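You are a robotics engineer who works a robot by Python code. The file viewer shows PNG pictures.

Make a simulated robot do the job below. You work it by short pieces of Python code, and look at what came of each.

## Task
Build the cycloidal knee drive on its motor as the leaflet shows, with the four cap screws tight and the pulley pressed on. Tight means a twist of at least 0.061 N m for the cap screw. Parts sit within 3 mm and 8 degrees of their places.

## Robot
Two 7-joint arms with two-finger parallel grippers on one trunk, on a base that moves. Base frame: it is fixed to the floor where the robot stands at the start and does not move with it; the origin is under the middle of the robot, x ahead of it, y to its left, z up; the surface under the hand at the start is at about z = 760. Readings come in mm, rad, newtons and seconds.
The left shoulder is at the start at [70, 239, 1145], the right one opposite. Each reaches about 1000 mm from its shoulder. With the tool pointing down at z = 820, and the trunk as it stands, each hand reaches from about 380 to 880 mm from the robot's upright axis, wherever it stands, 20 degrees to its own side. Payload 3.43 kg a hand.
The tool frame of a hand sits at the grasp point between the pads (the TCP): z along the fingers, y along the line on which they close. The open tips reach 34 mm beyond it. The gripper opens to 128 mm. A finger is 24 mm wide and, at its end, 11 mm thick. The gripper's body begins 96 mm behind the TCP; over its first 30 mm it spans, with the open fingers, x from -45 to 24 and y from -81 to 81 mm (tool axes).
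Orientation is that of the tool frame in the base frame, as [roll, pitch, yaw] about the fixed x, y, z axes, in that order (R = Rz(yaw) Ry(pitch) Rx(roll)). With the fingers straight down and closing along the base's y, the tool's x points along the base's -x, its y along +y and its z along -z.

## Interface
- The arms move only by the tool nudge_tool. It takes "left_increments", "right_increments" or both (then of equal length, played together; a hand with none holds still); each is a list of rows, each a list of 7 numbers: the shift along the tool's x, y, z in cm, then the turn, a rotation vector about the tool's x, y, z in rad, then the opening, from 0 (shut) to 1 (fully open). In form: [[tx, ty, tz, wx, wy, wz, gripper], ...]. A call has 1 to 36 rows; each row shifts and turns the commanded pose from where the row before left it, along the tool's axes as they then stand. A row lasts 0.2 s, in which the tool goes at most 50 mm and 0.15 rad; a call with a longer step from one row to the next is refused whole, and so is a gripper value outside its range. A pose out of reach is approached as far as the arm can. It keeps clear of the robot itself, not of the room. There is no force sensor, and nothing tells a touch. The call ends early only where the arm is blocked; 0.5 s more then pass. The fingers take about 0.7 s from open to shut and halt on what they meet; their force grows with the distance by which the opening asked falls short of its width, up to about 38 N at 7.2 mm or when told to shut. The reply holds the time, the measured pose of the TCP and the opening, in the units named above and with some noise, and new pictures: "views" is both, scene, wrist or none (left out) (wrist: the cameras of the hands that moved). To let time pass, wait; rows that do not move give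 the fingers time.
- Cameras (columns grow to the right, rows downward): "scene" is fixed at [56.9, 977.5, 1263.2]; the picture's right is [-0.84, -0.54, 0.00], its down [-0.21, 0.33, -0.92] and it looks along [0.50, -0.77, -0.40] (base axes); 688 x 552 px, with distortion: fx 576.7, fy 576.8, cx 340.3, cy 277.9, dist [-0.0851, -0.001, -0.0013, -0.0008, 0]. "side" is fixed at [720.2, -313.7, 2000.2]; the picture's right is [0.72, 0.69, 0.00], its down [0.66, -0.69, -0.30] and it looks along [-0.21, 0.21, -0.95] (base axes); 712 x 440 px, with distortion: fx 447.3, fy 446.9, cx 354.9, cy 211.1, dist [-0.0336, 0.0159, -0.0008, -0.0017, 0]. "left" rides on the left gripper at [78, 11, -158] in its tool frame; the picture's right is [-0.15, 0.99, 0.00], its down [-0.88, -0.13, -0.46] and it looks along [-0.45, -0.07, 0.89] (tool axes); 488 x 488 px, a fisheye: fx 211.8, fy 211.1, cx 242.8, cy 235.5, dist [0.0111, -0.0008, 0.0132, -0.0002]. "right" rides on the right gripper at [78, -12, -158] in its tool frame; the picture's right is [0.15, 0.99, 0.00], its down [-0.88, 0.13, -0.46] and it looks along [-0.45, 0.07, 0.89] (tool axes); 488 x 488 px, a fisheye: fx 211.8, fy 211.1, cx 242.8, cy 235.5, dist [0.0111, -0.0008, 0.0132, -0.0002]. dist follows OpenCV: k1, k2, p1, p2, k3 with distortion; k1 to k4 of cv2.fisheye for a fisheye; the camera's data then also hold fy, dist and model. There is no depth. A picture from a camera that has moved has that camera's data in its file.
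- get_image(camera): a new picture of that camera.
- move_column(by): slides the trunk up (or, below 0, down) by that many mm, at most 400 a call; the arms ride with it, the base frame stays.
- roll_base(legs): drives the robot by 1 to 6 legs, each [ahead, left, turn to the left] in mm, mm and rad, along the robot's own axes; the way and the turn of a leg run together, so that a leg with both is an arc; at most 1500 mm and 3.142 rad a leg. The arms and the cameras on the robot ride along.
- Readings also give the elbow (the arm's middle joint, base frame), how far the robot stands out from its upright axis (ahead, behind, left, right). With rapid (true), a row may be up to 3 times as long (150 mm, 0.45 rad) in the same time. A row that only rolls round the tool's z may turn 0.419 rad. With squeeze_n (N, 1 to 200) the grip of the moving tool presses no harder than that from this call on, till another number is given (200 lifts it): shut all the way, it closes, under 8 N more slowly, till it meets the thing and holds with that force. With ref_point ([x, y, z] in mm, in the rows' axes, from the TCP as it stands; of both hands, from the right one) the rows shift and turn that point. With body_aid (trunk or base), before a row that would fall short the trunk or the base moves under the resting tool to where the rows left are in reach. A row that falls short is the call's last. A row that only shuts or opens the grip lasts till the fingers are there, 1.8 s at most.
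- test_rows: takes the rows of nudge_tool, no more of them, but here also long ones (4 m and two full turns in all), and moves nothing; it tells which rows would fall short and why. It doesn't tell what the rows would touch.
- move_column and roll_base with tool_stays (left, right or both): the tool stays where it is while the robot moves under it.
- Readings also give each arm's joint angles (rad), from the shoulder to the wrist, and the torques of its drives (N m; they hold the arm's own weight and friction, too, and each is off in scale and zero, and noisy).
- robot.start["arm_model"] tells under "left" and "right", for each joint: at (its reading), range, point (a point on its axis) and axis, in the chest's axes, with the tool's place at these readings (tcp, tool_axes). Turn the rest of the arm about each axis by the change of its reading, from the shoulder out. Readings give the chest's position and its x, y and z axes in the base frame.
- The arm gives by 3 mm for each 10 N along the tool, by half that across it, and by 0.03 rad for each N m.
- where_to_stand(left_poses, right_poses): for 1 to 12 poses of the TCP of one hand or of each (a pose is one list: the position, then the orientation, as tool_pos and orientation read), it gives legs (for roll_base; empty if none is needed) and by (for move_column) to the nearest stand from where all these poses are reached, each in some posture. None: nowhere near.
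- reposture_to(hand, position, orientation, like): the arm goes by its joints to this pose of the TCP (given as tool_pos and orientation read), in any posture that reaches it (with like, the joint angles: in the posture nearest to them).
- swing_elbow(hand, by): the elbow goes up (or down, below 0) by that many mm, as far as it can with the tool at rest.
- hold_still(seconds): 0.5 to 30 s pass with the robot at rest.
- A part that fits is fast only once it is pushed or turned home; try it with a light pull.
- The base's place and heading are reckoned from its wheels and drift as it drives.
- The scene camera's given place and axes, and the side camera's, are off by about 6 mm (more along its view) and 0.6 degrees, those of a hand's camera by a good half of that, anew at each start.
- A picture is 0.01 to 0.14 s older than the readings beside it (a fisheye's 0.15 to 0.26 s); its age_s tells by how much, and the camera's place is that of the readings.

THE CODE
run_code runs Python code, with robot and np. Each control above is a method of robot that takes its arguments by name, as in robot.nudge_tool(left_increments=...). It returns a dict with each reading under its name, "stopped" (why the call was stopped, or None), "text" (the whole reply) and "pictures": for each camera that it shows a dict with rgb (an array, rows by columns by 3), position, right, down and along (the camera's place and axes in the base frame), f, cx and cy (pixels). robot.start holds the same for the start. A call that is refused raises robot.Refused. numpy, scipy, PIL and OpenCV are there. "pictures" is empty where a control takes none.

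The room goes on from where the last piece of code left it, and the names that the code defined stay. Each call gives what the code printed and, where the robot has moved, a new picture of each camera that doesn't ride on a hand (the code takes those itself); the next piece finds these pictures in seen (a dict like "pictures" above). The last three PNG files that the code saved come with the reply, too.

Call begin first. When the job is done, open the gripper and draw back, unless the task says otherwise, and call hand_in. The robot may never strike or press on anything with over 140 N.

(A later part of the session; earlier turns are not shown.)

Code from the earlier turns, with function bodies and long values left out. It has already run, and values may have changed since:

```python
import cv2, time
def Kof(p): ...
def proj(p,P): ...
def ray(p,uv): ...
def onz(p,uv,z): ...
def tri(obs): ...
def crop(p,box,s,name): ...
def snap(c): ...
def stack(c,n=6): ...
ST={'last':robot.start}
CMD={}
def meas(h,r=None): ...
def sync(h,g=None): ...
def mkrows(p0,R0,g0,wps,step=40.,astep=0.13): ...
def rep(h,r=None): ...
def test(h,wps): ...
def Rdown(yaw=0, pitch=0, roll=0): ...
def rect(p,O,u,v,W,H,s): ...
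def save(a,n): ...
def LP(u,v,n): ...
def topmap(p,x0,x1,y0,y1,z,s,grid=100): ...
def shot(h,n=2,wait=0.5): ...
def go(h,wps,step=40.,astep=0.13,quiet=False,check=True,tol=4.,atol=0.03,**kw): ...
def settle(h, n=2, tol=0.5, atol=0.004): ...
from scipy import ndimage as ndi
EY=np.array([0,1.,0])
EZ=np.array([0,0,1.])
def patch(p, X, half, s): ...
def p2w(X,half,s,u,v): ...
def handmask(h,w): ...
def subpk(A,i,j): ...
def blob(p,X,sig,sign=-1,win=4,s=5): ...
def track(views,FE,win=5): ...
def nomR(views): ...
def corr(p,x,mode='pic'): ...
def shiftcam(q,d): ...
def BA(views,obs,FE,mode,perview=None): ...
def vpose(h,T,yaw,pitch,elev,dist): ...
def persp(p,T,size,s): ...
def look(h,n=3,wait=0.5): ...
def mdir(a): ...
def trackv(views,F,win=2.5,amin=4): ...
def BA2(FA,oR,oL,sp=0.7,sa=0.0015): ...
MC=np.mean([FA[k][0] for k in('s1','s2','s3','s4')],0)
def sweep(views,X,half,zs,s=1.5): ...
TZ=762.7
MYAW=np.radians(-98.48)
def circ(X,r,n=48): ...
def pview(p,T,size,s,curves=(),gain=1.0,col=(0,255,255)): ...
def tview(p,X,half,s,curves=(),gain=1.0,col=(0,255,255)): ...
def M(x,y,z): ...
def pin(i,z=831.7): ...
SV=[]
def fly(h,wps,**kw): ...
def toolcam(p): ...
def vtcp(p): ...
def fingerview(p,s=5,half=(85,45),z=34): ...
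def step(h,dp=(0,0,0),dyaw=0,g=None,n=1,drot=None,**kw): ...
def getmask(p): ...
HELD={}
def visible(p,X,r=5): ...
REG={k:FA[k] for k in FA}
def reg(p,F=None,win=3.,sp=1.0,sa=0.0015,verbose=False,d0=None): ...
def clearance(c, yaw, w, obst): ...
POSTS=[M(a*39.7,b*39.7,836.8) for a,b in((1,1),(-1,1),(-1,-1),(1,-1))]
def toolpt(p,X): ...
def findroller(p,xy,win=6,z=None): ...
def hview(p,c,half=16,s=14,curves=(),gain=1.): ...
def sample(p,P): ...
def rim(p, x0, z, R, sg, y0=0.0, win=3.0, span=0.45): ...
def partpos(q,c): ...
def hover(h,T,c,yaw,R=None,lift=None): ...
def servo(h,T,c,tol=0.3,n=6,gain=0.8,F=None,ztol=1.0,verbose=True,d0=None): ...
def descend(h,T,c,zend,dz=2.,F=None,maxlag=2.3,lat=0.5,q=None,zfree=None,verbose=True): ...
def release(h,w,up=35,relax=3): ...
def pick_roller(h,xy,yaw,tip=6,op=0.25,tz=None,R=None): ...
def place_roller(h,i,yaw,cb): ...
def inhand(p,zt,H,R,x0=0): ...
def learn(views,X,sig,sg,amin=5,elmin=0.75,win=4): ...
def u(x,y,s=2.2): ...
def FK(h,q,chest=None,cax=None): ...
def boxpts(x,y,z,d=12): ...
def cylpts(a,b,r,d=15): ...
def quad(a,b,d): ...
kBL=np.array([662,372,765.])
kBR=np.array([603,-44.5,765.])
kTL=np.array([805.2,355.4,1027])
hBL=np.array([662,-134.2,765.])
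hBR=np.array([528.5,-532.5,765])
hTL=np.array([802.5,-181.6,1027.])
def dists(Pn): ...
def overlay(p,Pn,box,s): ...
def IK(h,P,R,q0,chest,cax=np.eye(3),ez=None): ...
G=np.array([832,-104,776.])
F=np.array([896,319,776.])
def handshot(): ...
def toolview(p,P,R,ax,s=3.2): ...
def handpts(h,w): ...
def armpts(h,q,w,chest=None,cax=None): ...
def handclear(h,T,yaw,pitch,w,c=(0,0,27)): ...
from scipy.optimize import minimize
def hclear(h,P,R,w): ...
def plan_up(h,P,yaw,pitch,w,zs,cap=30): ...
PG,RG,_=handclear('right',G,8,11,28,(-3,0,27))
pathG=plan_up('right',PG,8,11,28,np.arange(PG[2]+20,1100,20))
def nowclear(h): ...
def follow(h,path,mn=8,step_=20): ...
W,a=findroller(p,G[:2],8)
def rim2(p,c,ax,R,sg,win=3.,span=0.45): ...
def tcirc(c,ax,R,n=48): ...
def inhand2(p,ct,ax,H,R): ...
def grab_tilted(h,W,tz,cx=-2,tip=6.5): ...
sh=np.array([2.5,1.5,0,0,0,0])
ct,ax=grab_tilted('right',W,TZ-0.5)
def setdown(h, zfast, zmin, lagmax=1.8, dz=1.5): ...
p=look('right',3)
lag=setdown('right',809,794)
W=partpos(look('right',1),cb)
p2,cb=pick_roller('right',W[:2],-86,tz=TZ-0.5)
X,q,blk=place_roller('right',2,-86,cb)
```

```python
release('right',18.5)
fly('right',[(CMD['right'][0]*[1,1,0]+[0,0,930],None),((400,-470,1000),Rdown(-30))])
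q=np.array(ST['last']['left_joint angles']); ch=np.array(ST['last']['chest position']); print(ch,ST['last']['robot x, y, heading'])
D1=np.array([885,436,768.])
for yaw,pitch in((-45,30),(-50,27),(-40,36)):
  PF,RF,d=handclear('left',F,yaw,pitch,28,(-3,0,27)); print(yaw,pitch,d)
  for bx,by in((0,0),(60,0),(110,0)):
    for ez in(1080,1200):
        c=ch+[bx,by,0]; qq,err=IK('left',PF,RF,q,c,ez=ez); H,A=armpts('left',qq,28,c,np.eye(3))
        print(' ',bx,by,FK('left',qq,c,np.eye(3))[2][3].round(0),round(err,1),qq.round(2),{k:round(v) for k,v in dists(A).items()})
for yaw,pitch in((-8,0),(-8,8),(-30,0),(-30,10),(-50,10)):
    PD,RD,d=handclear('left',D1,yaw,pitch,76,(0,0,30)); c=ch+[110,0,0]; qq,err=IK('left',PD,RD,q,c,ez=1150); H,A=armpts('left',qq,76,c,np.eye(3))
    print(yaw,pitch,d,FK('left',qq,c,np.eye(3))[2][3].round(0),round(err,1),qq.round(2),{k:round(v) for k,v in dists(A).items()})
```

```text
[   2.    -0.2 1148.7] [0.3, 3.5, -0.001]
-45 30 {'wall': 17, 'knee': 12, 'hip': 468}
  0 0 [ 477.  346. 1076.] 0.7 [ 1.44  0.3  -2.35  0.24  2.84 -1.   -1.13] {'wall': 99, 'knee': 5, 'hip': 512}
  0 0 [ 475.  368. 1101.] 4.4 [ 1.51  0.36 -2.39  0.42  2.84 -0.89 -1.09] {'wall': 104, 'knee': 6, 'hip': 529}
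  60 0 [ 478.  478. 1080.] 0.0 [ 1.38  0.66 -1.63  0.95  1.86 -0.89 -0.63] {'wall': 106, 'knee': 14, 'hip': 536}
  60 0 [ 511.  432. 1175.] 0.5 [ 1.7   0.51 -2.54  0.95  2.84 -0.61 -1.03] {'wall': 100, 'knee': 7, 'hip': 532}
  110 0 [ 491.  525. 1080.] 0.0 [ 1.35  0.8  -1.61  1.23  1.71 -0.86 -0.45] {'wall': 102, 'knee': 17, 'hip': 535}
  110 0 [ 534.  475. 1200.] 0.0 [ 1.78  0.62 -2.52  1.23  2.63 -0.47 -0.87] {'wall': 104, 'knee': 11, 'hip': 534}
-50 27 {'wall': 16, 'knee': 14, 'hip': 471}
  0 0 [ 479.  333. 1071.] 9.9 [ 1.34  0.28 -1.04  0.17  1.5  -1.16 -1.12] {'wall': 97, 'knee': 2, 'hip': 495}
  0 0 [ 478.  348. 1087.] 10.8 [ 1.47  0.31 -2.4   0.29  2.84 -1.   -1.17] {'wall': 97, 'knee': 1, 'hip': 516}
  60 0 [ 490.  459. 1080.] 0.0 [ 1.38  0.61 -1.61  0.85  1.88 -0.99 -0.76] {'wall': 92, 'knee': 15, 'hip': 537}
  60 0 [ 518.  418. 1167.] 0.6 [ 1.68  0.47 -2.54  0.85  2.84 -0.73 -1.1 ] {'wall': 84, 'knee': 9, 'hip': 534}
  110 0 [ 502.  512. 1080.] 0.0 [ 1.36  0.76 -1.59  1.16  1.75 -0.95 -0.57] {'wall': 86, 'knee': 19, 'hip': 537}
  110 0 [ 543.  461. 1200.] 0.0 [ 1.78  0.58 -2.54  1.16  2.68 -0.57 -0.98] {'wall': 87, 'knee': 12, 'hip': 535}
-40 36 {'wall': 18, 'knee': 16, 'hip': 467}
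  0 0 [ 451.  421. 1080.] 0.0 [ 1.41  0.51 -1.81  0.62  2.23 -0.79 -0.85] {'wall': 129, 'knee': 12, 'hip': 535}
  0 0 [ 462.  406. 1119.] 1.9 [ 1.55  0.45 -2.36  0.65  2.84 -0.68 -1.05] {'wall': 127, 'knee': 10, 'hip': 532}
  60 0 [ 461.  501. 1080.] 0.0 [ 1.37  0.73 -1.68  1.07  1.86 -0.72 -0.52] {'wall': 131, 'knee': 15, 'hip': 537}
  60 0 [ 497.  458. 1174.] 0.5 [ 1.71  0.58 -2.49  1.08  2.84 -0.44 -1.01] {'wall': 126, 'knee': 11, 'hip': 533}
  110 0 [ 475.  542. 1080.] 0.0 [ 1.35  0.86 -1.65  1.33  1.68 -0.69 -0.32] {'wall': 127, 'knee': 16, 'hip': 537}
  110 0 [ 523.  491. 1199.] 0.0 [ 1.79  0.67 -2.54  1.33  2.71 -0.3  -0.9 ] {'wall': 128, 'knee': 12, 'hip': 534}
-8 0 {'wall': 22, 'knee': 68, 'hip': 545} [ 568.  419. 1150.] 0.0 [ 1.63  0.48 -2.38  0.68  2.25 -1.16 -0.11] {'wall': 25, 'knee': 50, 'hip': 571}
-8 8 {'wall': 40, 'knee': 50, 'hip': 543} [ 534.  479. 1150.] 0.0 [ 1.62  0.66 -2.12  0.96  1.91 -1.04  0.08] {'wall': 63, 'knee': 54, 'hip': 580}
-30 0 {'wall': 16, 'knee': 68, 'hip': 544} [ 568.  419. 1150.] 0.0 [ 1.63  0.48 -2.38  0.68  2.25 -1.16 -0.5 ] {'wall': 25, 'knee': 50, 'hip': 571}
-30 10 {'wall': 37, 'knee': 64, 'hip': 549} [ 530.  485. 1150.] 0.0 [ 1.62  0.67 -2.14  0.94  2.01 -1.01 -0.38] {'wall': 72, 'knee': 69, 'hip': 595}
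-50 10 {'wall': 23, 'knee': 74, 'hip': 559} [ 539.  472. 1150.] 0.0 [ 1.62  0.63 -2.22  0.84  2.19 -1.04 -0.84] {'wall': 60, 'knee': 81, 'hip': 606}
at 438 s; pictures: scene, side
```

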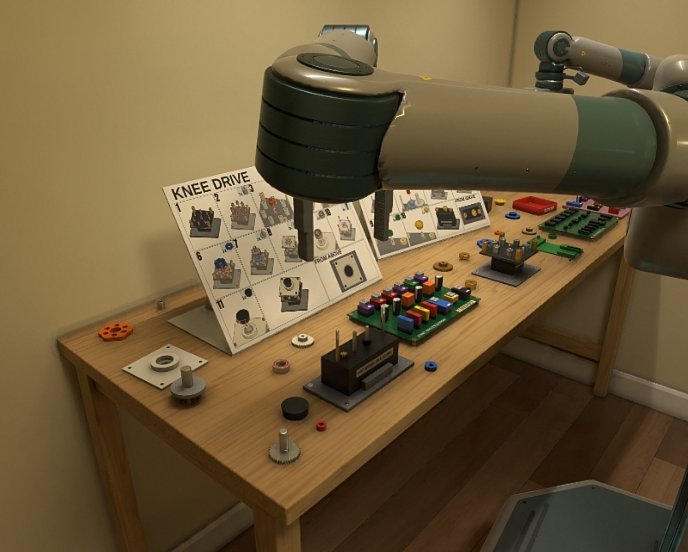

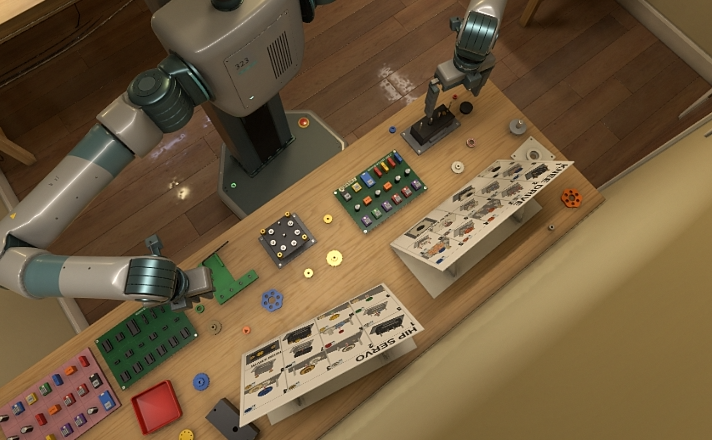

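```python
def roll(legs):
    r=robot.roll_base(legs=legs); ST['last']=r; print(r['robot x, y, heading'],r['stopped'],[l for l in r['text'].split('\n') if 'bump' in l or 'stop' in l])
    ST['last']=robot.hold_still(seconds=0.5); sync('left'); sync('right')
fly('left',[((450,400,1000),Rdown(-20))])
roll([[110,40,0]])
fly('left',[((700,540,960),Rdown(-45,10),0.22)]); print(nowclear('left'))
L1=look('left',2)
fly('left',[((820,500,920),Rdown(-50,20))]); print(nowclear('left'))
L2=look('left',2)
crop(L1,(0,0,488,300),2.2,'a.png');crop(L2,(0,0,488,300),2.2,'b.png')
```

```text
[111.3, 40.1, 0.005] None []
{'wall': (217, 251), 'knee': (141, 251), 'hip': (640, 687)}
{'wall': (106, 159), 'knee': (112, 185), 'hip': (625, 683)}
at 449 s; pictures: scene, side, a.png, b.png
```

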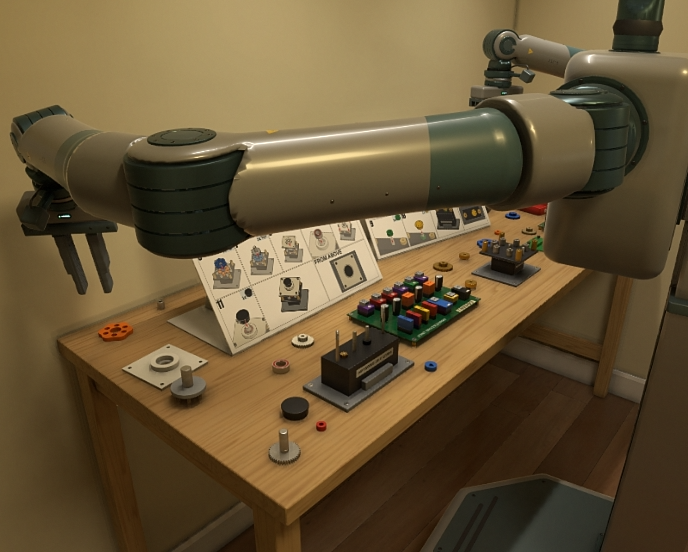

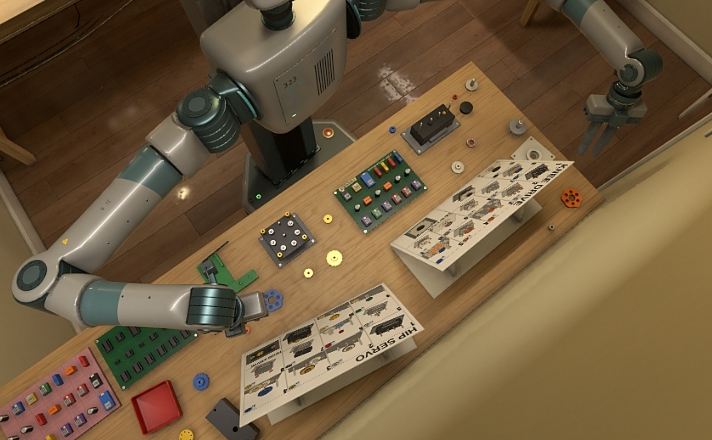

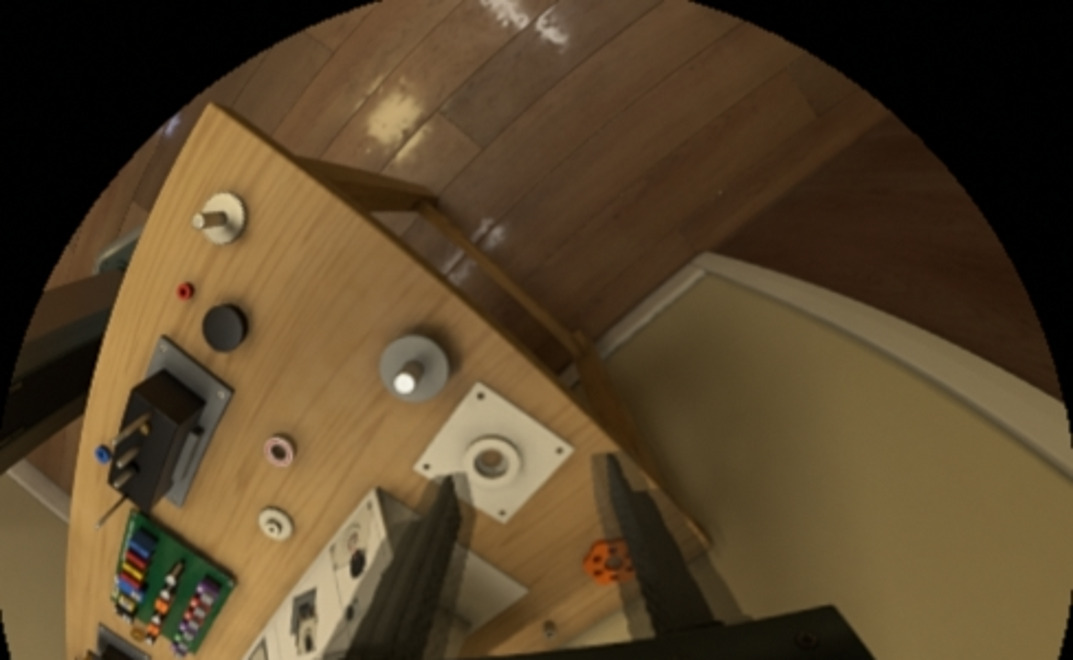

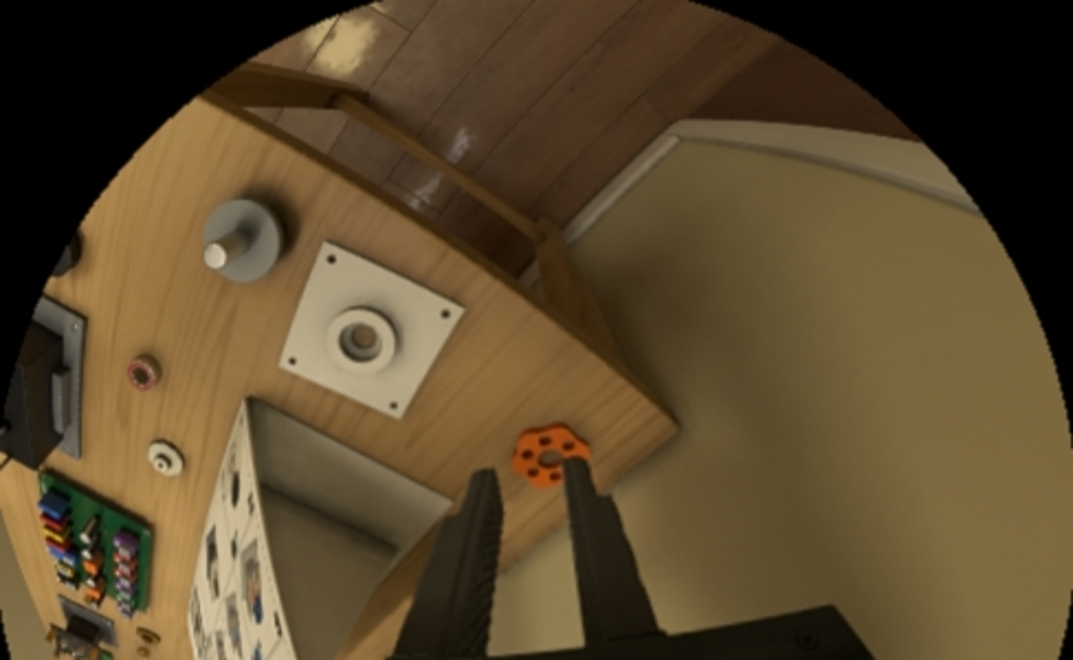

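```python
for X in((765,495.5),(762,416.5),(685.5,498.5),(683,419)):
    a=blob(SV[6],[*X,766.5],1.6,-1,4)[0]; b=blob(L2,[*X,766.5],1.6,-1,9)[0]; c=blob(L1,[*X,766.5],1.6,-1,9)[0]; print(a,(b-a)[:2],(c-a)[:2])
print('kBL',tri([(L1,u(376,487)),(L2,u(246,396))]),'old',kBL)
print('wall',onz(L2,[u(680,430),u(505,572)],TZ),'F',onz(L1,u(549,629),776))
PF,RF,d=handclear('left',F,-46,33,28,(-3,0,27)); print(PF,d)
for t in np.linspace(0,1,6):
    P=PF+t*np.array([-15,90,50]); print(P.round(0),hclear('left',P,RF,28).round(0))
```

```text
[764.563 495.415 766.5  ] [ 1.962 -1.272] [2.188 1.57 ]
[762.236 416.297 766.5  ] [ 1.52 -1.85] [2.648 0.7  ]
[685.04 498.73 766.5 ] [ 2.078 -1.928] [2.393 0.657]
[682.801 418.696 766.5  ] [ 1.263 -1.726] [2.076 1.033]
kBL (array([657.269, 377.095, 770.813]), [array([-0.2,  0.4]), array([ 0.2, -0.5])]) old [662. 372. 765.]
wall [[960.92  500.441 762.7  ]
 [931.567 278.223 762.7  ]] F [[891.885 321.611 776.   ]]
[884.037 331.388 797.01 ] {'wall': 16, 'knee': 21, 'hip': 472}
[884. 331. 797.] [ 16.  21. 472.]
[881. 349. 807.] [ 22.  22. 490.]
[878. 367. 817.] [ 27.  23. 508.]
[875. 385. 827.] [ 33.  28. 526.]
[872. 403. 837.] [ 38.  40. 541.]
[869. 421. 847.] [ 44.  52. 557.]
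at 449 s; pictures: none, as the robot has not moved
```

```python
F=np.array([893,321,776.]); res=[]
for yaw in range(-64,-29,3):
    for pitch in range(18,41,2):
        cx=3; hz=2.5+(12-cx)*np.sin(np.radians(pitch))
        P,R,d=handclear('left',[F[0],F[1],762+hz],yaw,pitch,26,(cx,0,34)); res.append((min(d.values()),yaw,pitch,d,P))
res.sort(key=lambda a:(-a[0],a[2])); [print(a) for a in res[:6]]
_,yF,pF,_,PF=res[0]; RF=Rdown(yF,pF)
pathF=[np.r_[PF+np.array(o),yF,pF,0] for o in((-20,130,90),(-14,80,55),(-9,50,40),(-5,25,30),(-2,8,22))]
fly('left',[(pathF[0][:3],RF,0.205)]); follow('left',pathF[1:])
p=look('left',3); W,a=findroller(p,F[:2],8); print(W,a,p['w'])
save(np.hstack([np.array(topmap(p,830,960,240,400,776,3,10)),cv2.resize(p['rgb'][:300],(634,390))]),'a.png')
```

```text
(20, -46, 38, {'wall': 20, 'knee': 20, 'hip': 479}, array([880.101, 334.357, 798.68 ]))
(20, -46, 40, {'wall': 20, 'knee': 21, 'hip': 481}, array([879.415, 335.068, 798.259]))
(19, -46, 32, {'wall': 19, 'knee': 19, 'hip': 472}, array([882.251, 332.13 , 799.693]))
(19, -49, 34, {'wall': 19, 'knee': 24, 'hip': 479}, array([882.158, 333.472, 799.398]))
(19, -46, 34, {'wall': 19, 'knee': 21, 'hip': 474}, array([881.52 , 332.887, 799.398]))
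(19, -43, 34, {'wall': 20, 'knee': 19, 'hip': 470}, array([880.914, 332.27 , 799.398]))
[866. 414. 854. -46.  38.   0.] {'wall': (46, 156), 'knee': (48, 117), 'hip': (551, 642)} elbow [438.7, 618.6, 1078.1] q7 -0.559
[871. 384. 839. -46.  38.   0.] {'wall': (36, 145), 'knee': (30, 87), 'hip': (526, 612)} elbow [451.2, 605.6, 1072.6] q7 -0.494
[875. 359. 829. -46.  38.   0.] {'wall': (29, 137), 'knee': (10, 58), 'hip': (503, 584)} elbow [459.2, 596.3, 1066.6] q7 -0.426
[878. 342. 821. -46.  38.   0.] {'wall': (24, 132), 'knee': (11, 40), 'hip': (488, 566)} elbow [468.3, 586.9, 1065.6] q7 -0.387
[898.451 313.372 776.7  ] 15.223495719882017 25.8
at 455 s; pictures: scene, side, a.png
```

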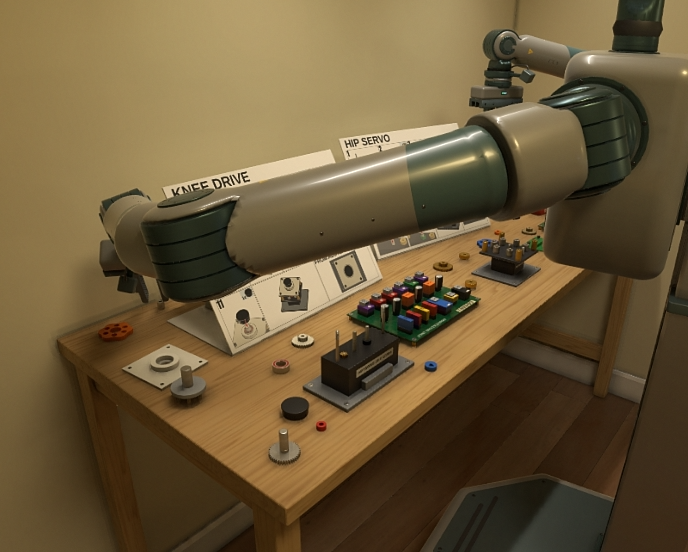

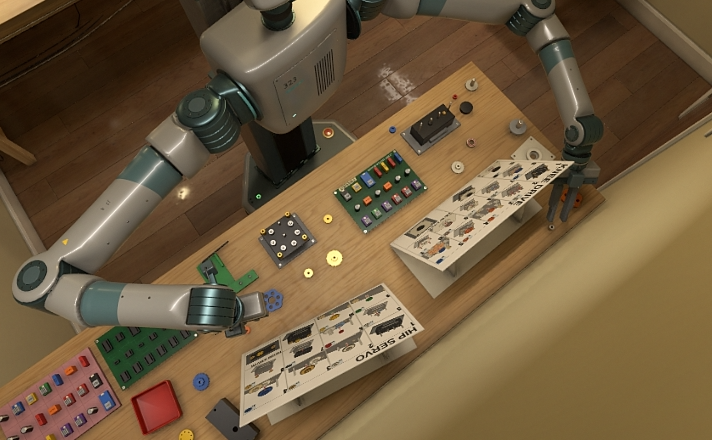

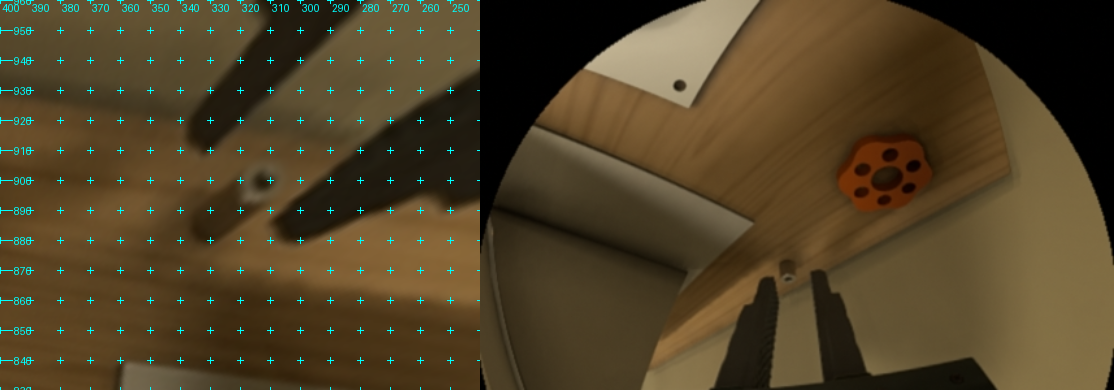

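```python
L3=p
V3=[L1,L2,L3]
zs=np.arange(757,769,.5)
for X in((820,440),(800,480),(860,380)):
    A=[]
    r=[]
    for z in zs:
        a=[np.log(patch(v,[X[0],X[1],z],18,1.5).astype(float).mean(2)+5) for v in V3[1:]]; a=[ndi.gaussian_filter(x,1)-ndi.gaussian_filter(x,5) for x in a]; r.append(np.corrcoef(a[0].ravel(),a[1].ravel())[0,1])
    print(X,zs[np.argmax(r)],round(max(r),2))
o=[(v,proj(v,blob(v,[762.2+1.5,416.3-1.8,766.5],1.6,-1,7)[0])[0]) for v in V3]; print('cover hole',tri(o))
save(np.hstack([tview(L1,[896,316,776],20,10,[circ([896,316,776],7)],2),tview(L3,[896,316,776],20,10,[circ([896,316,776],7),circ([896,316,762],7)],2)]),'a.png')
print(L1['position'],L3['position'])
```

```text
(820, 440) 768.5 0.73
(800, 480) 758.0 0.08
(860, 380) 757.0 0.01
cover hole (array([764.387, 416.195, 767.458]), [array([-0.5,  0.4]), array([ 0.7, -0.3]), array([-0.4, -0.8])])
[ 633.873  627.017 1102.459] [772.438 470.14  896.089]
at 455 s; pictures: a.png
```

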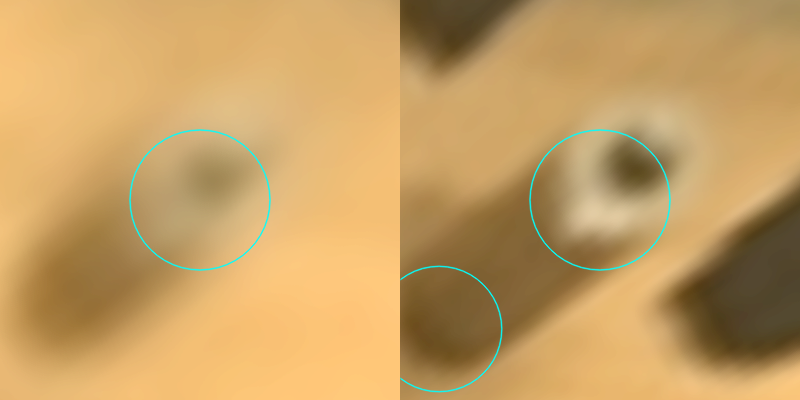

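```python
F=np.array([898.5,313,776.3]); off=np.array([1.5,-0.5,0])
QUADS={'knee':quad(kBL+off,kBR+off,kTL+off),'hip':quad(hBL+off,hBR+off,hTL+off)}; WP=np.array([876.5,-104,0])+off
res=[]
for yaw in range(-64,-29,2):
    for pitch in range(26,47,2):
        cx=2; hz=2.5+(12-cx)*np.sin(np.radians(pitch))
        P,R,d=handclear('left',[F[0],F[1],762.3+hz],yaw,pitch,26,(cx,0,34)); res.append((min(d.values()),yaw,pitch,d,P))
res.sort(key=lambda a:(-a[0],a[2])); [print(a) for a in res[:8]]
_,yF,pF,_,PF=res[0]; RF=Rdown(yF,pF)
cur=np.r_[CMD['left'][0],-46,38,0]; mid=np.r_[PF-RF[:,2]*22,yF,pF,0]; fin=np.r_[PF,yF,pF,0]
for a,b in((cur,mid),(mid,fin)):
    for t in(.25,.5,.75,1):
        m=a+(b-a)*t; print(m.round(0),hclear('left',m[:3],Rdown(*m[3:]),26).round(0))
print(vtcp(L3)[0],meas('left')[0])
```

```text
(18, -40, 44, {'wall': 18, 'knee': 18, 'hip': 469}, array([881.509, 327.257, 797.593]))
(17, -42, 40, {'wall': 17, 'knee': 20, 'hip': 469}, array([883.397, 326.599, 798.559]))
(17, -40, 40, {'wall': 17, 'knee': 17, 'hip': 466}, array([882.932, 326.063, 798.559]))
(17, -42, 42, {'wall': 17, 'knee': 19, 'hip': 471}, array([882.698, 327.228, 798.096]))
(17, -40, 42, {'wall': 17, 'knee': 19, 'hip': 468}, array([882.211, 326.668, 798.096]))
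(17, -44, 44, {'wall': 17, 'knee': 20, 'hip': 476}, array([882.545, 328.407, 797.593]))
(17, -42, 44, {'wall': 17, 'knee': 18, 'hip': 473}, array([882.017, 327.841, 797.593]))
(17, -44, 46, {'wall': 17, 'knee': 20, 'hip': 477}, array([881.906, 329.025, 797.05 ]))
[876. 341. 819. -44.  40.   0.] [ 26.   8. 485.]
[874. 340. 817. -43.  41.   0.] [ 27.   5. 484.]
[872. 338. 815. -42.  42.   0.] [ 29.   2. 481.]
[870. 337. 813. -40.  44.   0.] [ 31.   2. 478.]
[873. 335. 809. -40.  44.   0.] [ 27.   4. 476.]
[876. 332. 806. -40.  44.   0.] [ 24.   8. 474.]
[879. 330. 802. -40.  44.   0.] [ 21.  13. 472.]
[882. 327. 798. -40.  44.   0.] [ 18.  18. 469.]
[874.978 345.351 823.215] [876.6 344.2 820.3]
at 455 s; pictures: none, as the robot has not moved
```

```python
yF,pF=-42,40; RF=Rdown(yF,pF); hz=2.5+10*np.sin(np.radians(pF)); PF=np.array([F[0],F[1],762.3+hz])-RF@np.array([2,0,34])
fw=np.array([np.cos(np.radians(yF)),np.sin(np.radians(yF)),0])
voff=vtcp(L3)[0]-CMD['left'][0]; print('vis-cmd',voff)
cur=np.r_[vtcp(L3)[0],-46,38,0]
wp=[cur,np.r_[cur[:3]+[-3,6,-12],-46,38,0],np.r_[PF-fw*22+[0,0,4],yF,pF,0],np.r_[PF-fw*10+[0,0,2],yF,pF,0],np.r_[PF,yF,pF,0]]
mn=99
for a,b in zip(wp[:-1],wp[1:]):
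    for t in(.33,.66,1):
        m=a+(b-a)*t; c=hclear('left',m[:3],Rdown(*m[3:]),26); mn=min(mn,c.min()); print(m.round(0),c.round(0))
```

```text
vis-cmd [-3.123  2.994  2.535]
[874. 347. 819. -46.  38.   0.] [ 29.   9. 490.]
[873. 349. 815. -46.  38.   0.] [ 30.  11. 492.]
[872. 351. 811. -46.  38.   0.] [ 32.  13. 493.]
[870. 348. 808. -45.  39.   0.] [ 33.  10. 490.]
[869. 345. 806. -43.  39.   0.] [ 34.   8. 486.]
[867. 341. 803. -42.  40.   0.] [ 35.   5. 481.]
[870. 339. 802. -42.  40.   0.] [ 31.   6. 479.]
[873. 336. 801. -42.  40.   0.] [ 28.   9. 476.]
[876. 333. 801. -42.  40.   0.] [ 25.  12. 474.]
[878. 331. 800. -42.  40.   0.] [ 22.  15. 472.]
[881. 329. 799. -42.  40.   0.] [ 19.  17. 471.]
[883. 327. 799. -42.  40.   0.] [ 17.  20. 469.]
at 455 s; pictures: none, as the robot has not moved
```

```python
FP=np.vstack([boxpts((-12,12),(s*13,s*24)[::s],(0,34),3) for s in(1,-1)])
def fclear(P,R):
    X=FP@R.T+P; dr=np.hypot(X[:,0]-F[0],X[:,1]-F[1])-7; dz=X[:,2]-776.5
    return min(np.where(dz>0,np.hypot(np.maximum(dr,0),dz),dr).min(),X[:,2].min()-762.3+2)
def pathcost(wp,v=False):
    c=[]
    for a,b in zip(wp[:-1],wp[1:]):
        for t in(.25,.5,.75,1):
            m=a+(b-a)*t; R=Rdown(*m[3:]); h=hclear('left',m[:3],R,26)[:2]; f=fclear(m[:3],R); c+=[*h,3.5*f]
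            if v: print(m.round(0),h.round(0),round(f,1))
    c=np.array(c); return 2*np.log(np.exp(-c/2).sum())
def mk(x):
    y,pt=x[10:12]; R=Rdown(y,pt); P=np.array([F[0],F[1],762.3+2.5+10*np.sin(np.radians(pt))])-R@np.array([2,0,34])
    return [cur,np.r_[x[:5],0],np.r_[x[5:10],0],np.r_[P,y,pt,0]]
x0=np.r_[880,345,812,-48,38,886,332,806,-45,39,-43,40]
s=minimize(lambda x:pathcost(mk(x))+0.002*((x-x0)**2).sum(),x0,method='Powell',options=dict(xtol=.2,ftol=1e-3,maxfev=1500)); wpF=mk(s.x); pathcost(wpF,True)
```

```text
[877. 346. 818. -49.  37.   0.] [26. 15.] 19.7
[880. 348. 814. -53.  35.   0.] [24. 22.] 15.7
[882. 349. 809. -56.  34.   0.] [23. 29.] 11.6
[885. 350. 804. -59.  33.   0.] [21. 36.] 7.5
[883. 347. 805. -58.  34.   0.] [21. 33.] 7.6
[882. 343. 805. -56.  35.   0.] [22. 29.] 7.8
[881. 340. 806. -54.  35.   0.] [22. 26.] 8.5
[879. 337. 806. -53.  36.   0.] [23. 23.] 8.8
[880. 335. 804. -51.  39.   0.] [21. 22.] 7.3
[880. 333. 801. -48.  42.   0.] [20. 21.] 6.4
[881. 332. 799. -46.  45.   0.] [18. 21.] 6.0
[881. 330. 796. -44.  48.   0.] [17. 21.] 4.5
at 455 s; pictures: none, as the robot has not moved
```

```python
yF,pF=-46,42; RF=Rdown(yF,pF); PF=np.array([F[0],F[1],762.3+3+6*np.sin(np.radians(pF))])-RF@np.array([6,0,34])
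print(PF,hclear('left',PF,RF,26),fclear(PF,RF)); wpF[3]=np.r_[PF+[0,0,3],yF,pF,0]; pathcost(wpF[2:],True)
vo=np.r_[voff,0,0,0]
follow('left',[wpF[1]-vo,wpF[2]-vo],mn=6,step_=10)
p=look('left',3); W,a=findroller(p,F[:2],5,776); P,R=vtcp(p); print(W,a,P,toolpt(p,W),'lowest',(P+R@np.array([12,0,34])))
save(np.hstack([hview(p,toolpt(p,W),25,9,gain=2),cv2.resize(p['rgb'][:300],(732,450))]),'a.png')
```

```text
[885.794 326.158 798.596] [ 13.488  23.1   475.606] 5.0
[881. 334. 805. -51.  38.   0.] [21. 22.] 7.4
[883. 332. 804. -49.  39.   0.] [18. 22.] 6.3
[884. 329. 803. -48.  41.   0.] [16. 22.] 5.9
[886. 326. 802. -46.  42.   0.] [13. 22.] 6.0
[888. 347. 802. -59.  33.   0.] {'wall': (19, 93), 'knee': (37, 59), 'hip': (494, 579)} elbow [495.1, 554.7, 1056.6] q7 -0.796
[883. 334. 803. -53.  36.   0.] {'wall': (21, 114), 'knee': (24, 41), 'hip': (481, 563)} elbow [481.4, 569.2, 1055.5] q7 -0.581
[897.604 314.433 776.   ] 17.314375497113915 [879.031 336.533 804.456] [-6.412  1.186 40.003] lowest [885.49  328.336 769.945]
at 458 s; pictures: scene, side, a.png
```

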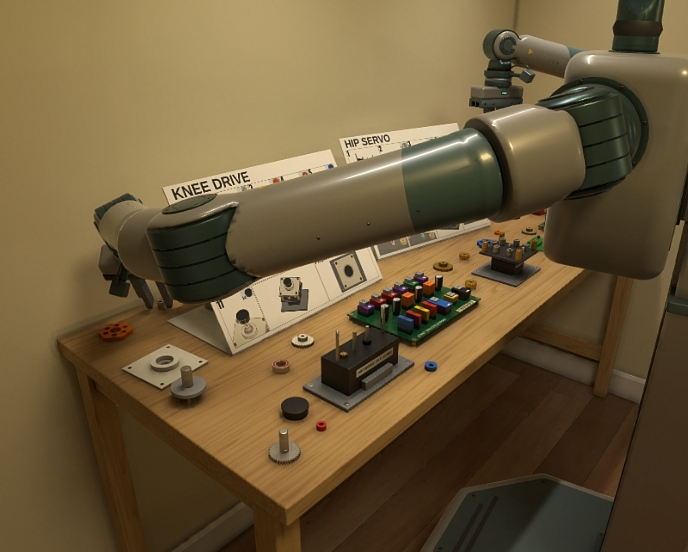

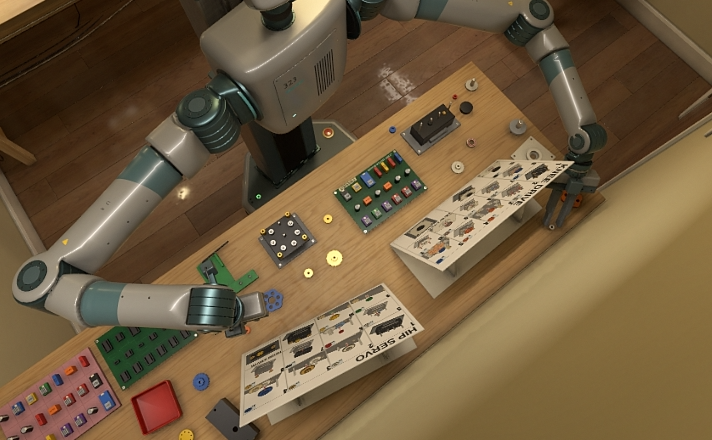

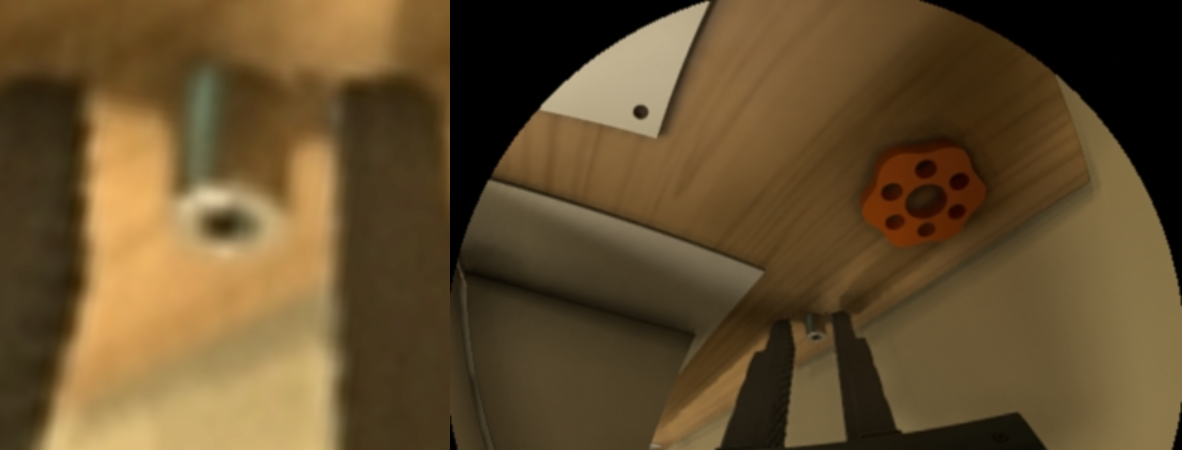

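```python
voff=P-CMD['left'][0]; vo=np.r_[voff,0,0,0]
F=np.array([898,314,776.]); PF=np.array([F[0],F[1],762.3+3+6*np.sin(np.radians(pF))])-RF@np.array([6,0,34])
follow('left',[np.r_[PF+[0,0,3],yF,pF,0]-vo],mn=6,step_=6)
p=look('left',2); W,a=findroller(p,F[:2],5,776); P,R=vtcp(p); print(W,a,P,toolpt(p,W),'lowest',(P+R@np.array([12,0,34])))
d=PF-P; print(d); assert np.linalg.norm(d)<7
step('left',d); print(nowclear('left'),ST['last']['left_joint torques']); rep('left')
step('left',g=0.0,squeeze_n=20); p=look('left',2,0.8); print(p['w']); assert 11<p['w']<14.5
ctF=toolpt(p,[F[0],F[1],776.3]); axF=vtcp(p)[1].T@(-EZ); print(ctF,axF)
step('left',(0,0,4)); follow('left',[wpF[2]-vo+[0,0,2,0,0,0],wpF[1]-vo+[0,0,4,0,0,0],np.r_[875,420,850,-55,35,0],np.r_[820,500,920,-50,35,0]],mn=6,step_=15)
p=look('left',3); save(hview(p,ctF,20,10,curves=[tcirc(ctF,axF,7),tcirc(ctF+14*axF,axF,7)],gain=2),'a.png'); print(p['w'])
```

```text
[889. 325. 801. -46.  42.   0.] {'wall': (10, 127), 'knee': (25, 33), 'hip': (476, 554)} elbow [473.6, 580.0, 1047.3] q7 -0.436
[899.615 311.349 776.   ] 13.489970967918651 [886.44  327.292 803.756] [ 3.281 -1.671 34.416] lowest [896.167 317.4   770.478]
[-1.147 -0.134 -5.16 ]
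{'wall': (12, 130), 'knee': (25, 33), 'hip': (476, 554)} [19.54, 7.44, 7.66, -0.41, 0.15, 0.72, 0.04]
left t 460.5 pos [886.9 326.3 795.7] err [-0.8  1.7  0.3] aerr [ 0.001 -0.005 -0.002] w 25.8 q [1.216, 0.834, -1.456, 1.36, 1.66, -0.679, -0.442] 
12.7
[ 0.812 -0.51  26.469] [ 0.668 -0.003  0.744]
[883. 335. 807. -53.  36.   0.] {'wall': (25, 112), 'knee': (24, 42), 'hip': (487, 564)} elbow [483.0, 567.6, 1057.4] q7 -0.588
[888. 347. 807. -59.  33.   0.] {'wall': (24, 92), 'knee': (34, 58), 'hip': (498, 580)} elbow [496.0, 554.9, 1060.0] q7 -0.798
[875 420 850 -55  35   0] {'wall': (44, 129), 'knee': (64, 127), 'hip': (564, 656)} elbow [461.7, 595.1, 1078.1] q7 -0.813
[820 500 920 -50  35   0] {'wall': (110, 203), 'knee': (129, 221), 'hip': (629, 683)} elbow [393.4, 651.7, 1115.2] q7 -0.731
12.8
at 470 s; pictures: scene, side, a.png
```

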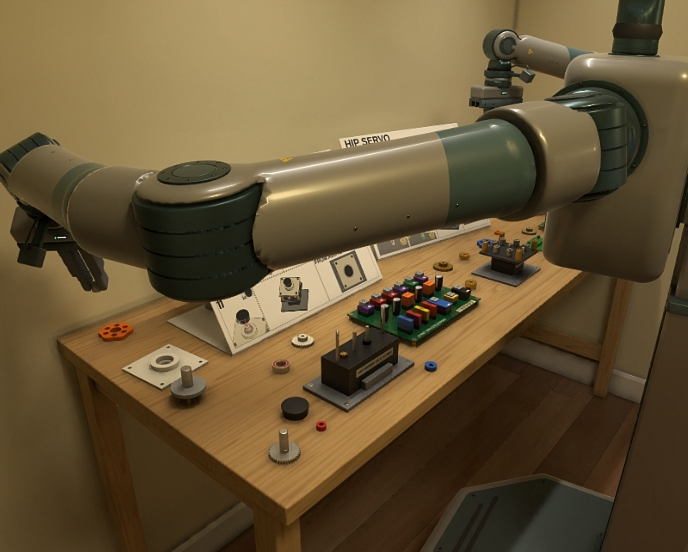

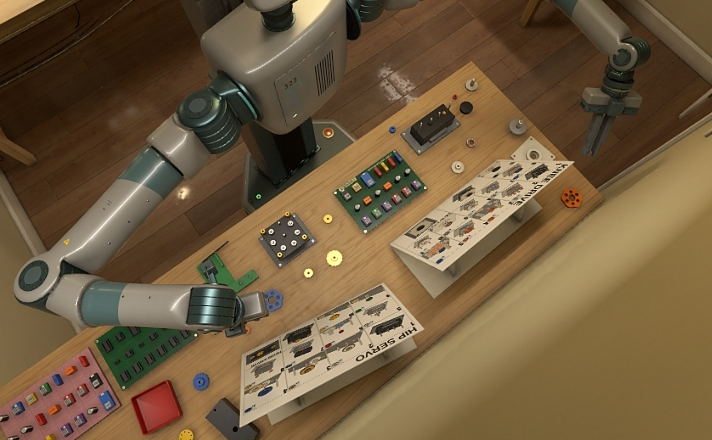

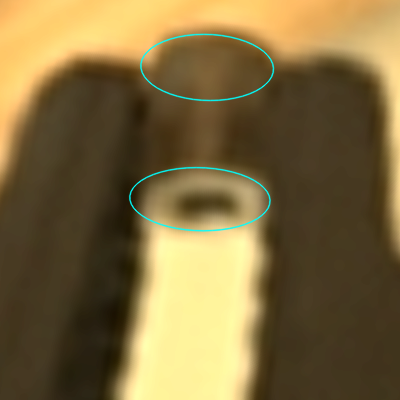

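```python
Rs=Rdown(-46,42); cbF=ctF+14*axF
Ps=np.array([545,480,762])-Rs@cbF; print(Ps)
fly('left',[((680,560,930),Rs),(Ps+[0,0,90],None),(Ps+[0,0,30],None)])
lag=setdown('left',Ps[2]+7,Ps[2]-8)
W=partpos(look('left',1),cbF); print(W)
step('left',(0,0,lag-0.3)); step('left',g=0.25); step('left'); step('left',(0,0,60),n=4)
fly('left',[((700,560,930),Rdown(-30,10),0.62),((860,470,880),Rdown(-30,8))]); print(nowclear('left'))
p=look('left',3); LD=p
save(tview(p,[886,434,769],45,9,gain=1.6),'a.png')
```

```text
[533.491 492.709 796.213]
setdown lag [0.2 0.1 1.2 0.6 1.  0.9 2.3 3.8] z 795.0
[543.561 482.547 764.296]
{'wall': (60, 86), 'knee': (61, 107), 'hip': (580, 628)}
at 485 s; pictures: scene, side, a.png
```

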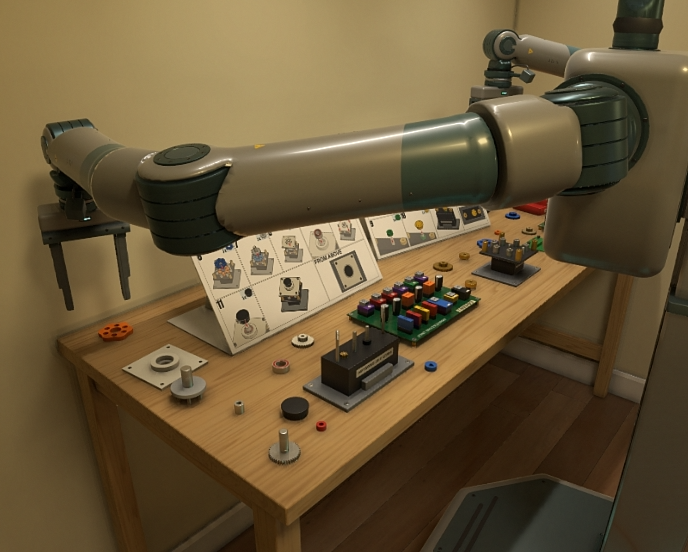

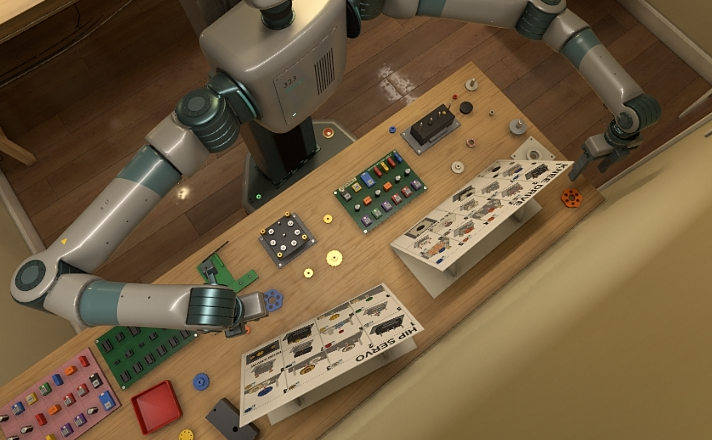

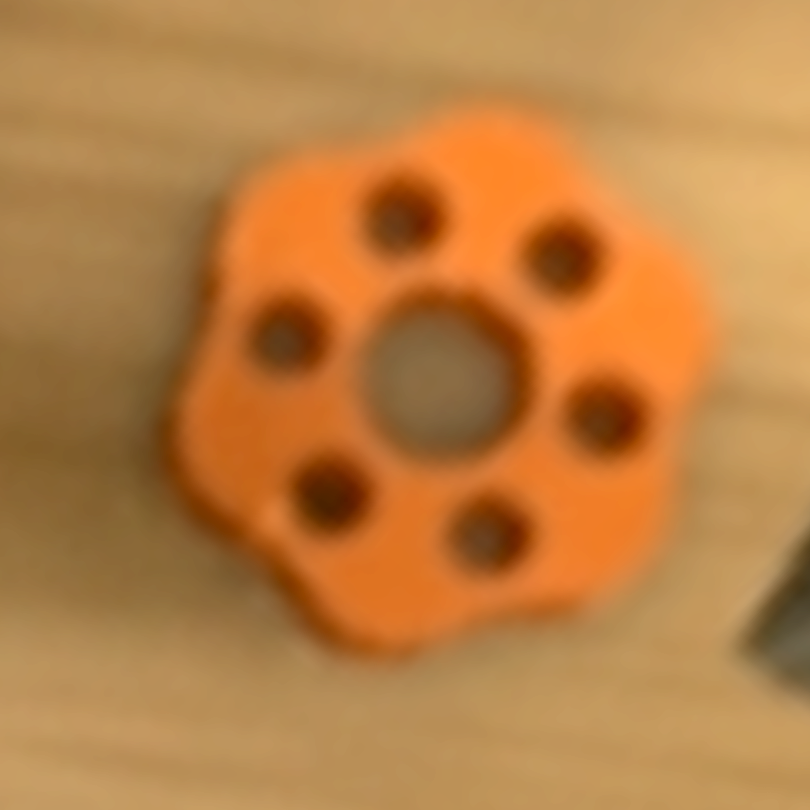

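```python
D1=np.array([889.3,429.3,0]); Rd=Rdown(-14.2,4); Pd=np.array([D1[0],D1[1],762.3+2.5])-Rd@np.array([0,0,34]); print(hclear('left',Pd,Rd,72),hclear('left',Pd+[0,0,40],Rd,72))
voff=vtcp(LD)[0]-CMD['left'][0]; print(voff)
go('left',[(Pd+[0,0,35]-voff,Rd,0.56)],step=15,tol=5); print(nowclear('left'))
p=look('left',2); P,R=vtcp(p); b=blob(p,[D1[0],D1[1],769],6,-1,6)
def holes(p,c,z,r,a0,n=6,sig=2.8):
    H=[]
    for k in range(n):
        a=np.radians(a0+360/n*k); X=np.array([c[0]+r*np.cos(a),c[1]+r*np.sin(a),z])
        if visible(p,X,5): W,s,ok=blob(p,X,sig,-1,3.5); H.append((k,W))
    A=np.array([np.exp(1j*np.radians(360/n*k)) for k,W in H]); Z=np.array([W[0]+1j*W[1] for k,W in H])
    sol=np.linalg.lstsq(np.c_[np.ones(len(A)),A],Z,rcond=None)[0]; res=np.abs(np.c_[np.ones(len(A)),A]@sol-Z)
    return np.array([sol[0].real,sol[0].imag,z]),abs(sol[1]),np.degrees(np.angle(sol[1])),res.round(2)
c,rr,a0,res=holes(p,D1,769,18,15.8); print(c,rr,a0,res)
d=np.array([c[0],c[1],762.3+2.5])-R@np.array([0,0,34])-P; print(d); assert np.linalg.norm(d[:2])<6
step('left',(d[0],d[1],d[2]+8),n=3); step('left',(0,0,-8),n=3); rep('left'); print(nowclear('left'),ST['last']['left_joint torques'])
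step('left',g=0.0,squeeze_n=20); p=look('left',2,0.8); print(p['w'],vtcp(p)[0]); assert 48<p['w']<58
step('left',(-5,0,40),n=4); fly('left',[((820,500,900),None)])
p=look('left',2); print(p['w']); save(hview(p,[0,0,30],45,7,gain=1.6),'a.png')
```

```text
[ 25.088  56.152 542.272] [ 25.088  51.584 544.105]
[ 0.805 -0.316  2.915]
left t 486.6 pos [889.7 430.3 831.8] err [3.5 0.1 1. ] aerr [-0.003 -0.002 -0.003] w 71.4 q [1.361, 0.63, -1.333, 0.965, 1.365, -1.489, 0.063] 
{'wall': (23, 38), 'knee': (56, 63), 'hip': (545, 579)}
[888.957 429.495 769.   ] 18.04104226312076 15.511569976347435 [0.56 0.47 0.41 0.48 0.38 0.41]
[ -2.23    0.614 -34.358]
left t 489.2 pos [886.  429.4 796.4] err [ 2.  -1.4 -0. ] aerr [-0.004 -0.003 -0.003] w 71.4 q [1.309, 0.625, -1.33, 0.955, 1.347, -1.44, 0.056] 
{'wall': (27, 42), 'knee': (68, 54), 'hip': (542, 575)} [22.23, 5.1, 6.03, 0.3, -0.18, 0.08, 0.05]
54.9 [885.554 431.145 798.033]
54.9
at 495 s; pictures: scene, side, a.png
```

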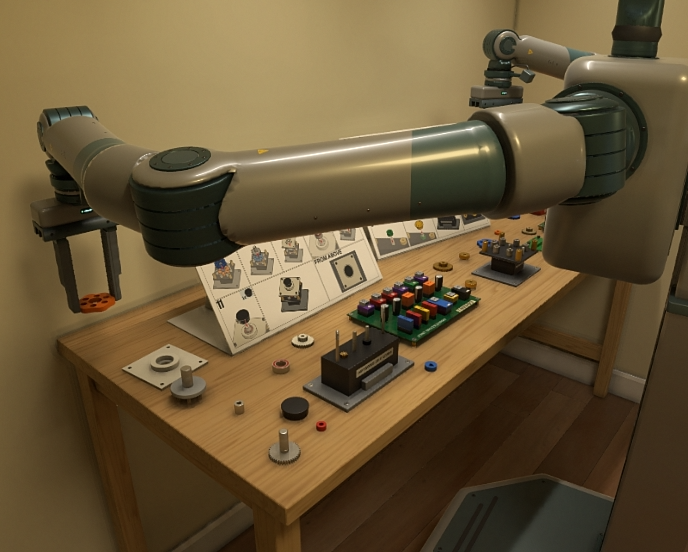

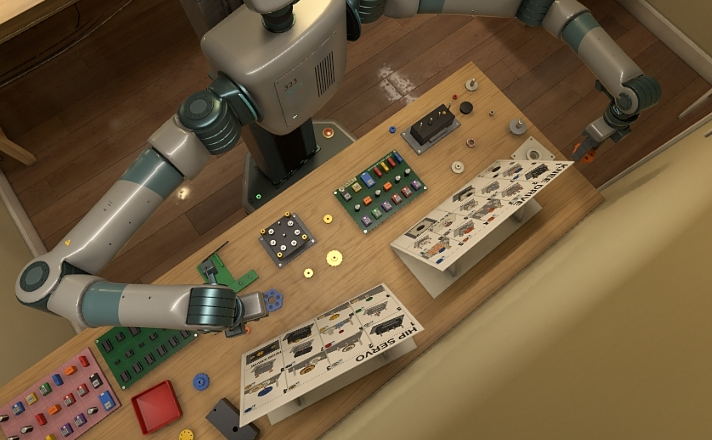

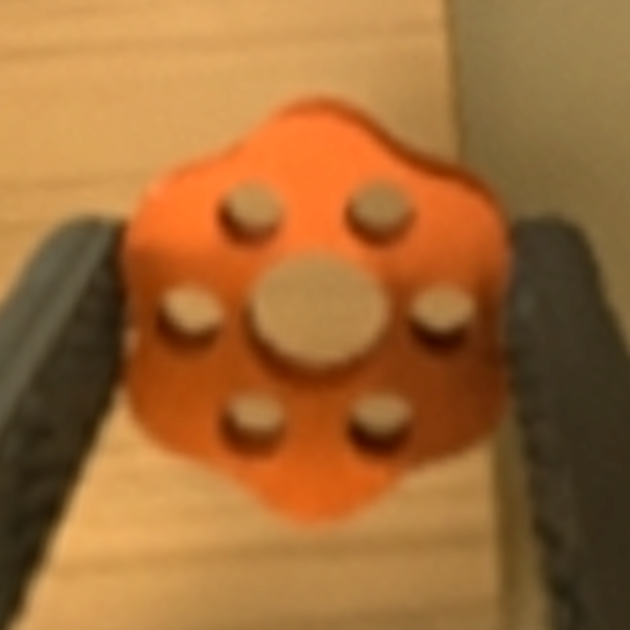

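```python
fly('left',[((640,500,960),Rdown(-14.2,4)),((560,330,960),None)])
roll([[-165,-95,-0.005]])
HELD['left']=[((0,0),32,28,38)]
fly('left',[((420,0,950),Rdown(-60,4)),((370,-200,920),Rdown(-90,4))])
def reanchor(views,F=None):
    global MC,MYAW,POSTS
    F=F or REG; A=[];B=[]
    for p in views:
        for k,(X,sig,sg) in F.items():
            dd=X-p['position']
            if k[0]=='p' or not visible(p,X,9) or -dd[2]/np.linalg.norm(dd)<0.7: continue
            W,a,ok=blob(p,X,sig,sg,7)
            if ok and a>4: A.append(X[0]+1j*X[1]); B.append(W[0]+1j*W[1])
    A=np.array(A);B=np.array(B); keep=np.ones(len(A),bool)
    for it in range(3):
        a0,b0=A[keep].mean(),B[keep].mean(); rot=np.exp(1j*np.angle((np.conj(A[keep]-a0)*(B[keep]-b0)).sum())); res=np.abs((A-a0)*rot+b0-B); keep=res<max(1.5,2*np.median(res))
    print('n',keep.sum(),len(A),'shift',np.round(b0-a0,2),'rot',np.degrees(np.angle(rot)).round(2),'res',res.round(1))
    def T(X): z=(X[0]+1j*X[1]-a0)*rot+b0; return np.array([z.real,z.imag,X[2]])
    for k in REG: REG[k]=(T(REG[k][0]),)+REG[k][1:]
    MC=T(MC); MYAW+=np.angle(rot); POSTS=[T(X) for X in POSTS]; print(MC,np.degrees(MYAW)); return T
v1=look('left',2); fly('left',[((400,-230,920),Rdown(-170,4))]); v2=look('left',2); fly('left',[((440,-230,920),Rdown(-10,4))]); v3=look('left',2)
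Tw=reanchor([v1,v2,v3]); rep('left')
```

```text
[-60.6, -53.6, -0.004] None []
n 14 14 shift (-2.12+1.02j) rot -0.31 res [0.2 0.4 0.5 1.4 0.5 1.3 1.  0.8 2.  1.4 1.8 1.2 1.3 0.6]
[ 383.643 -233.265  836.79 ] -98.79427864634839
left t 515.7 pos [ 440.9 -229.2  920.5] err [0.9 0.8 0.5] aerr [-0.003 -0.002  0.002] w 54.9 q [1.464, -0.096, -1.428, 1.627, 1.395, -1.721, 1.522]
at 516 s; pictures: scene, side
```

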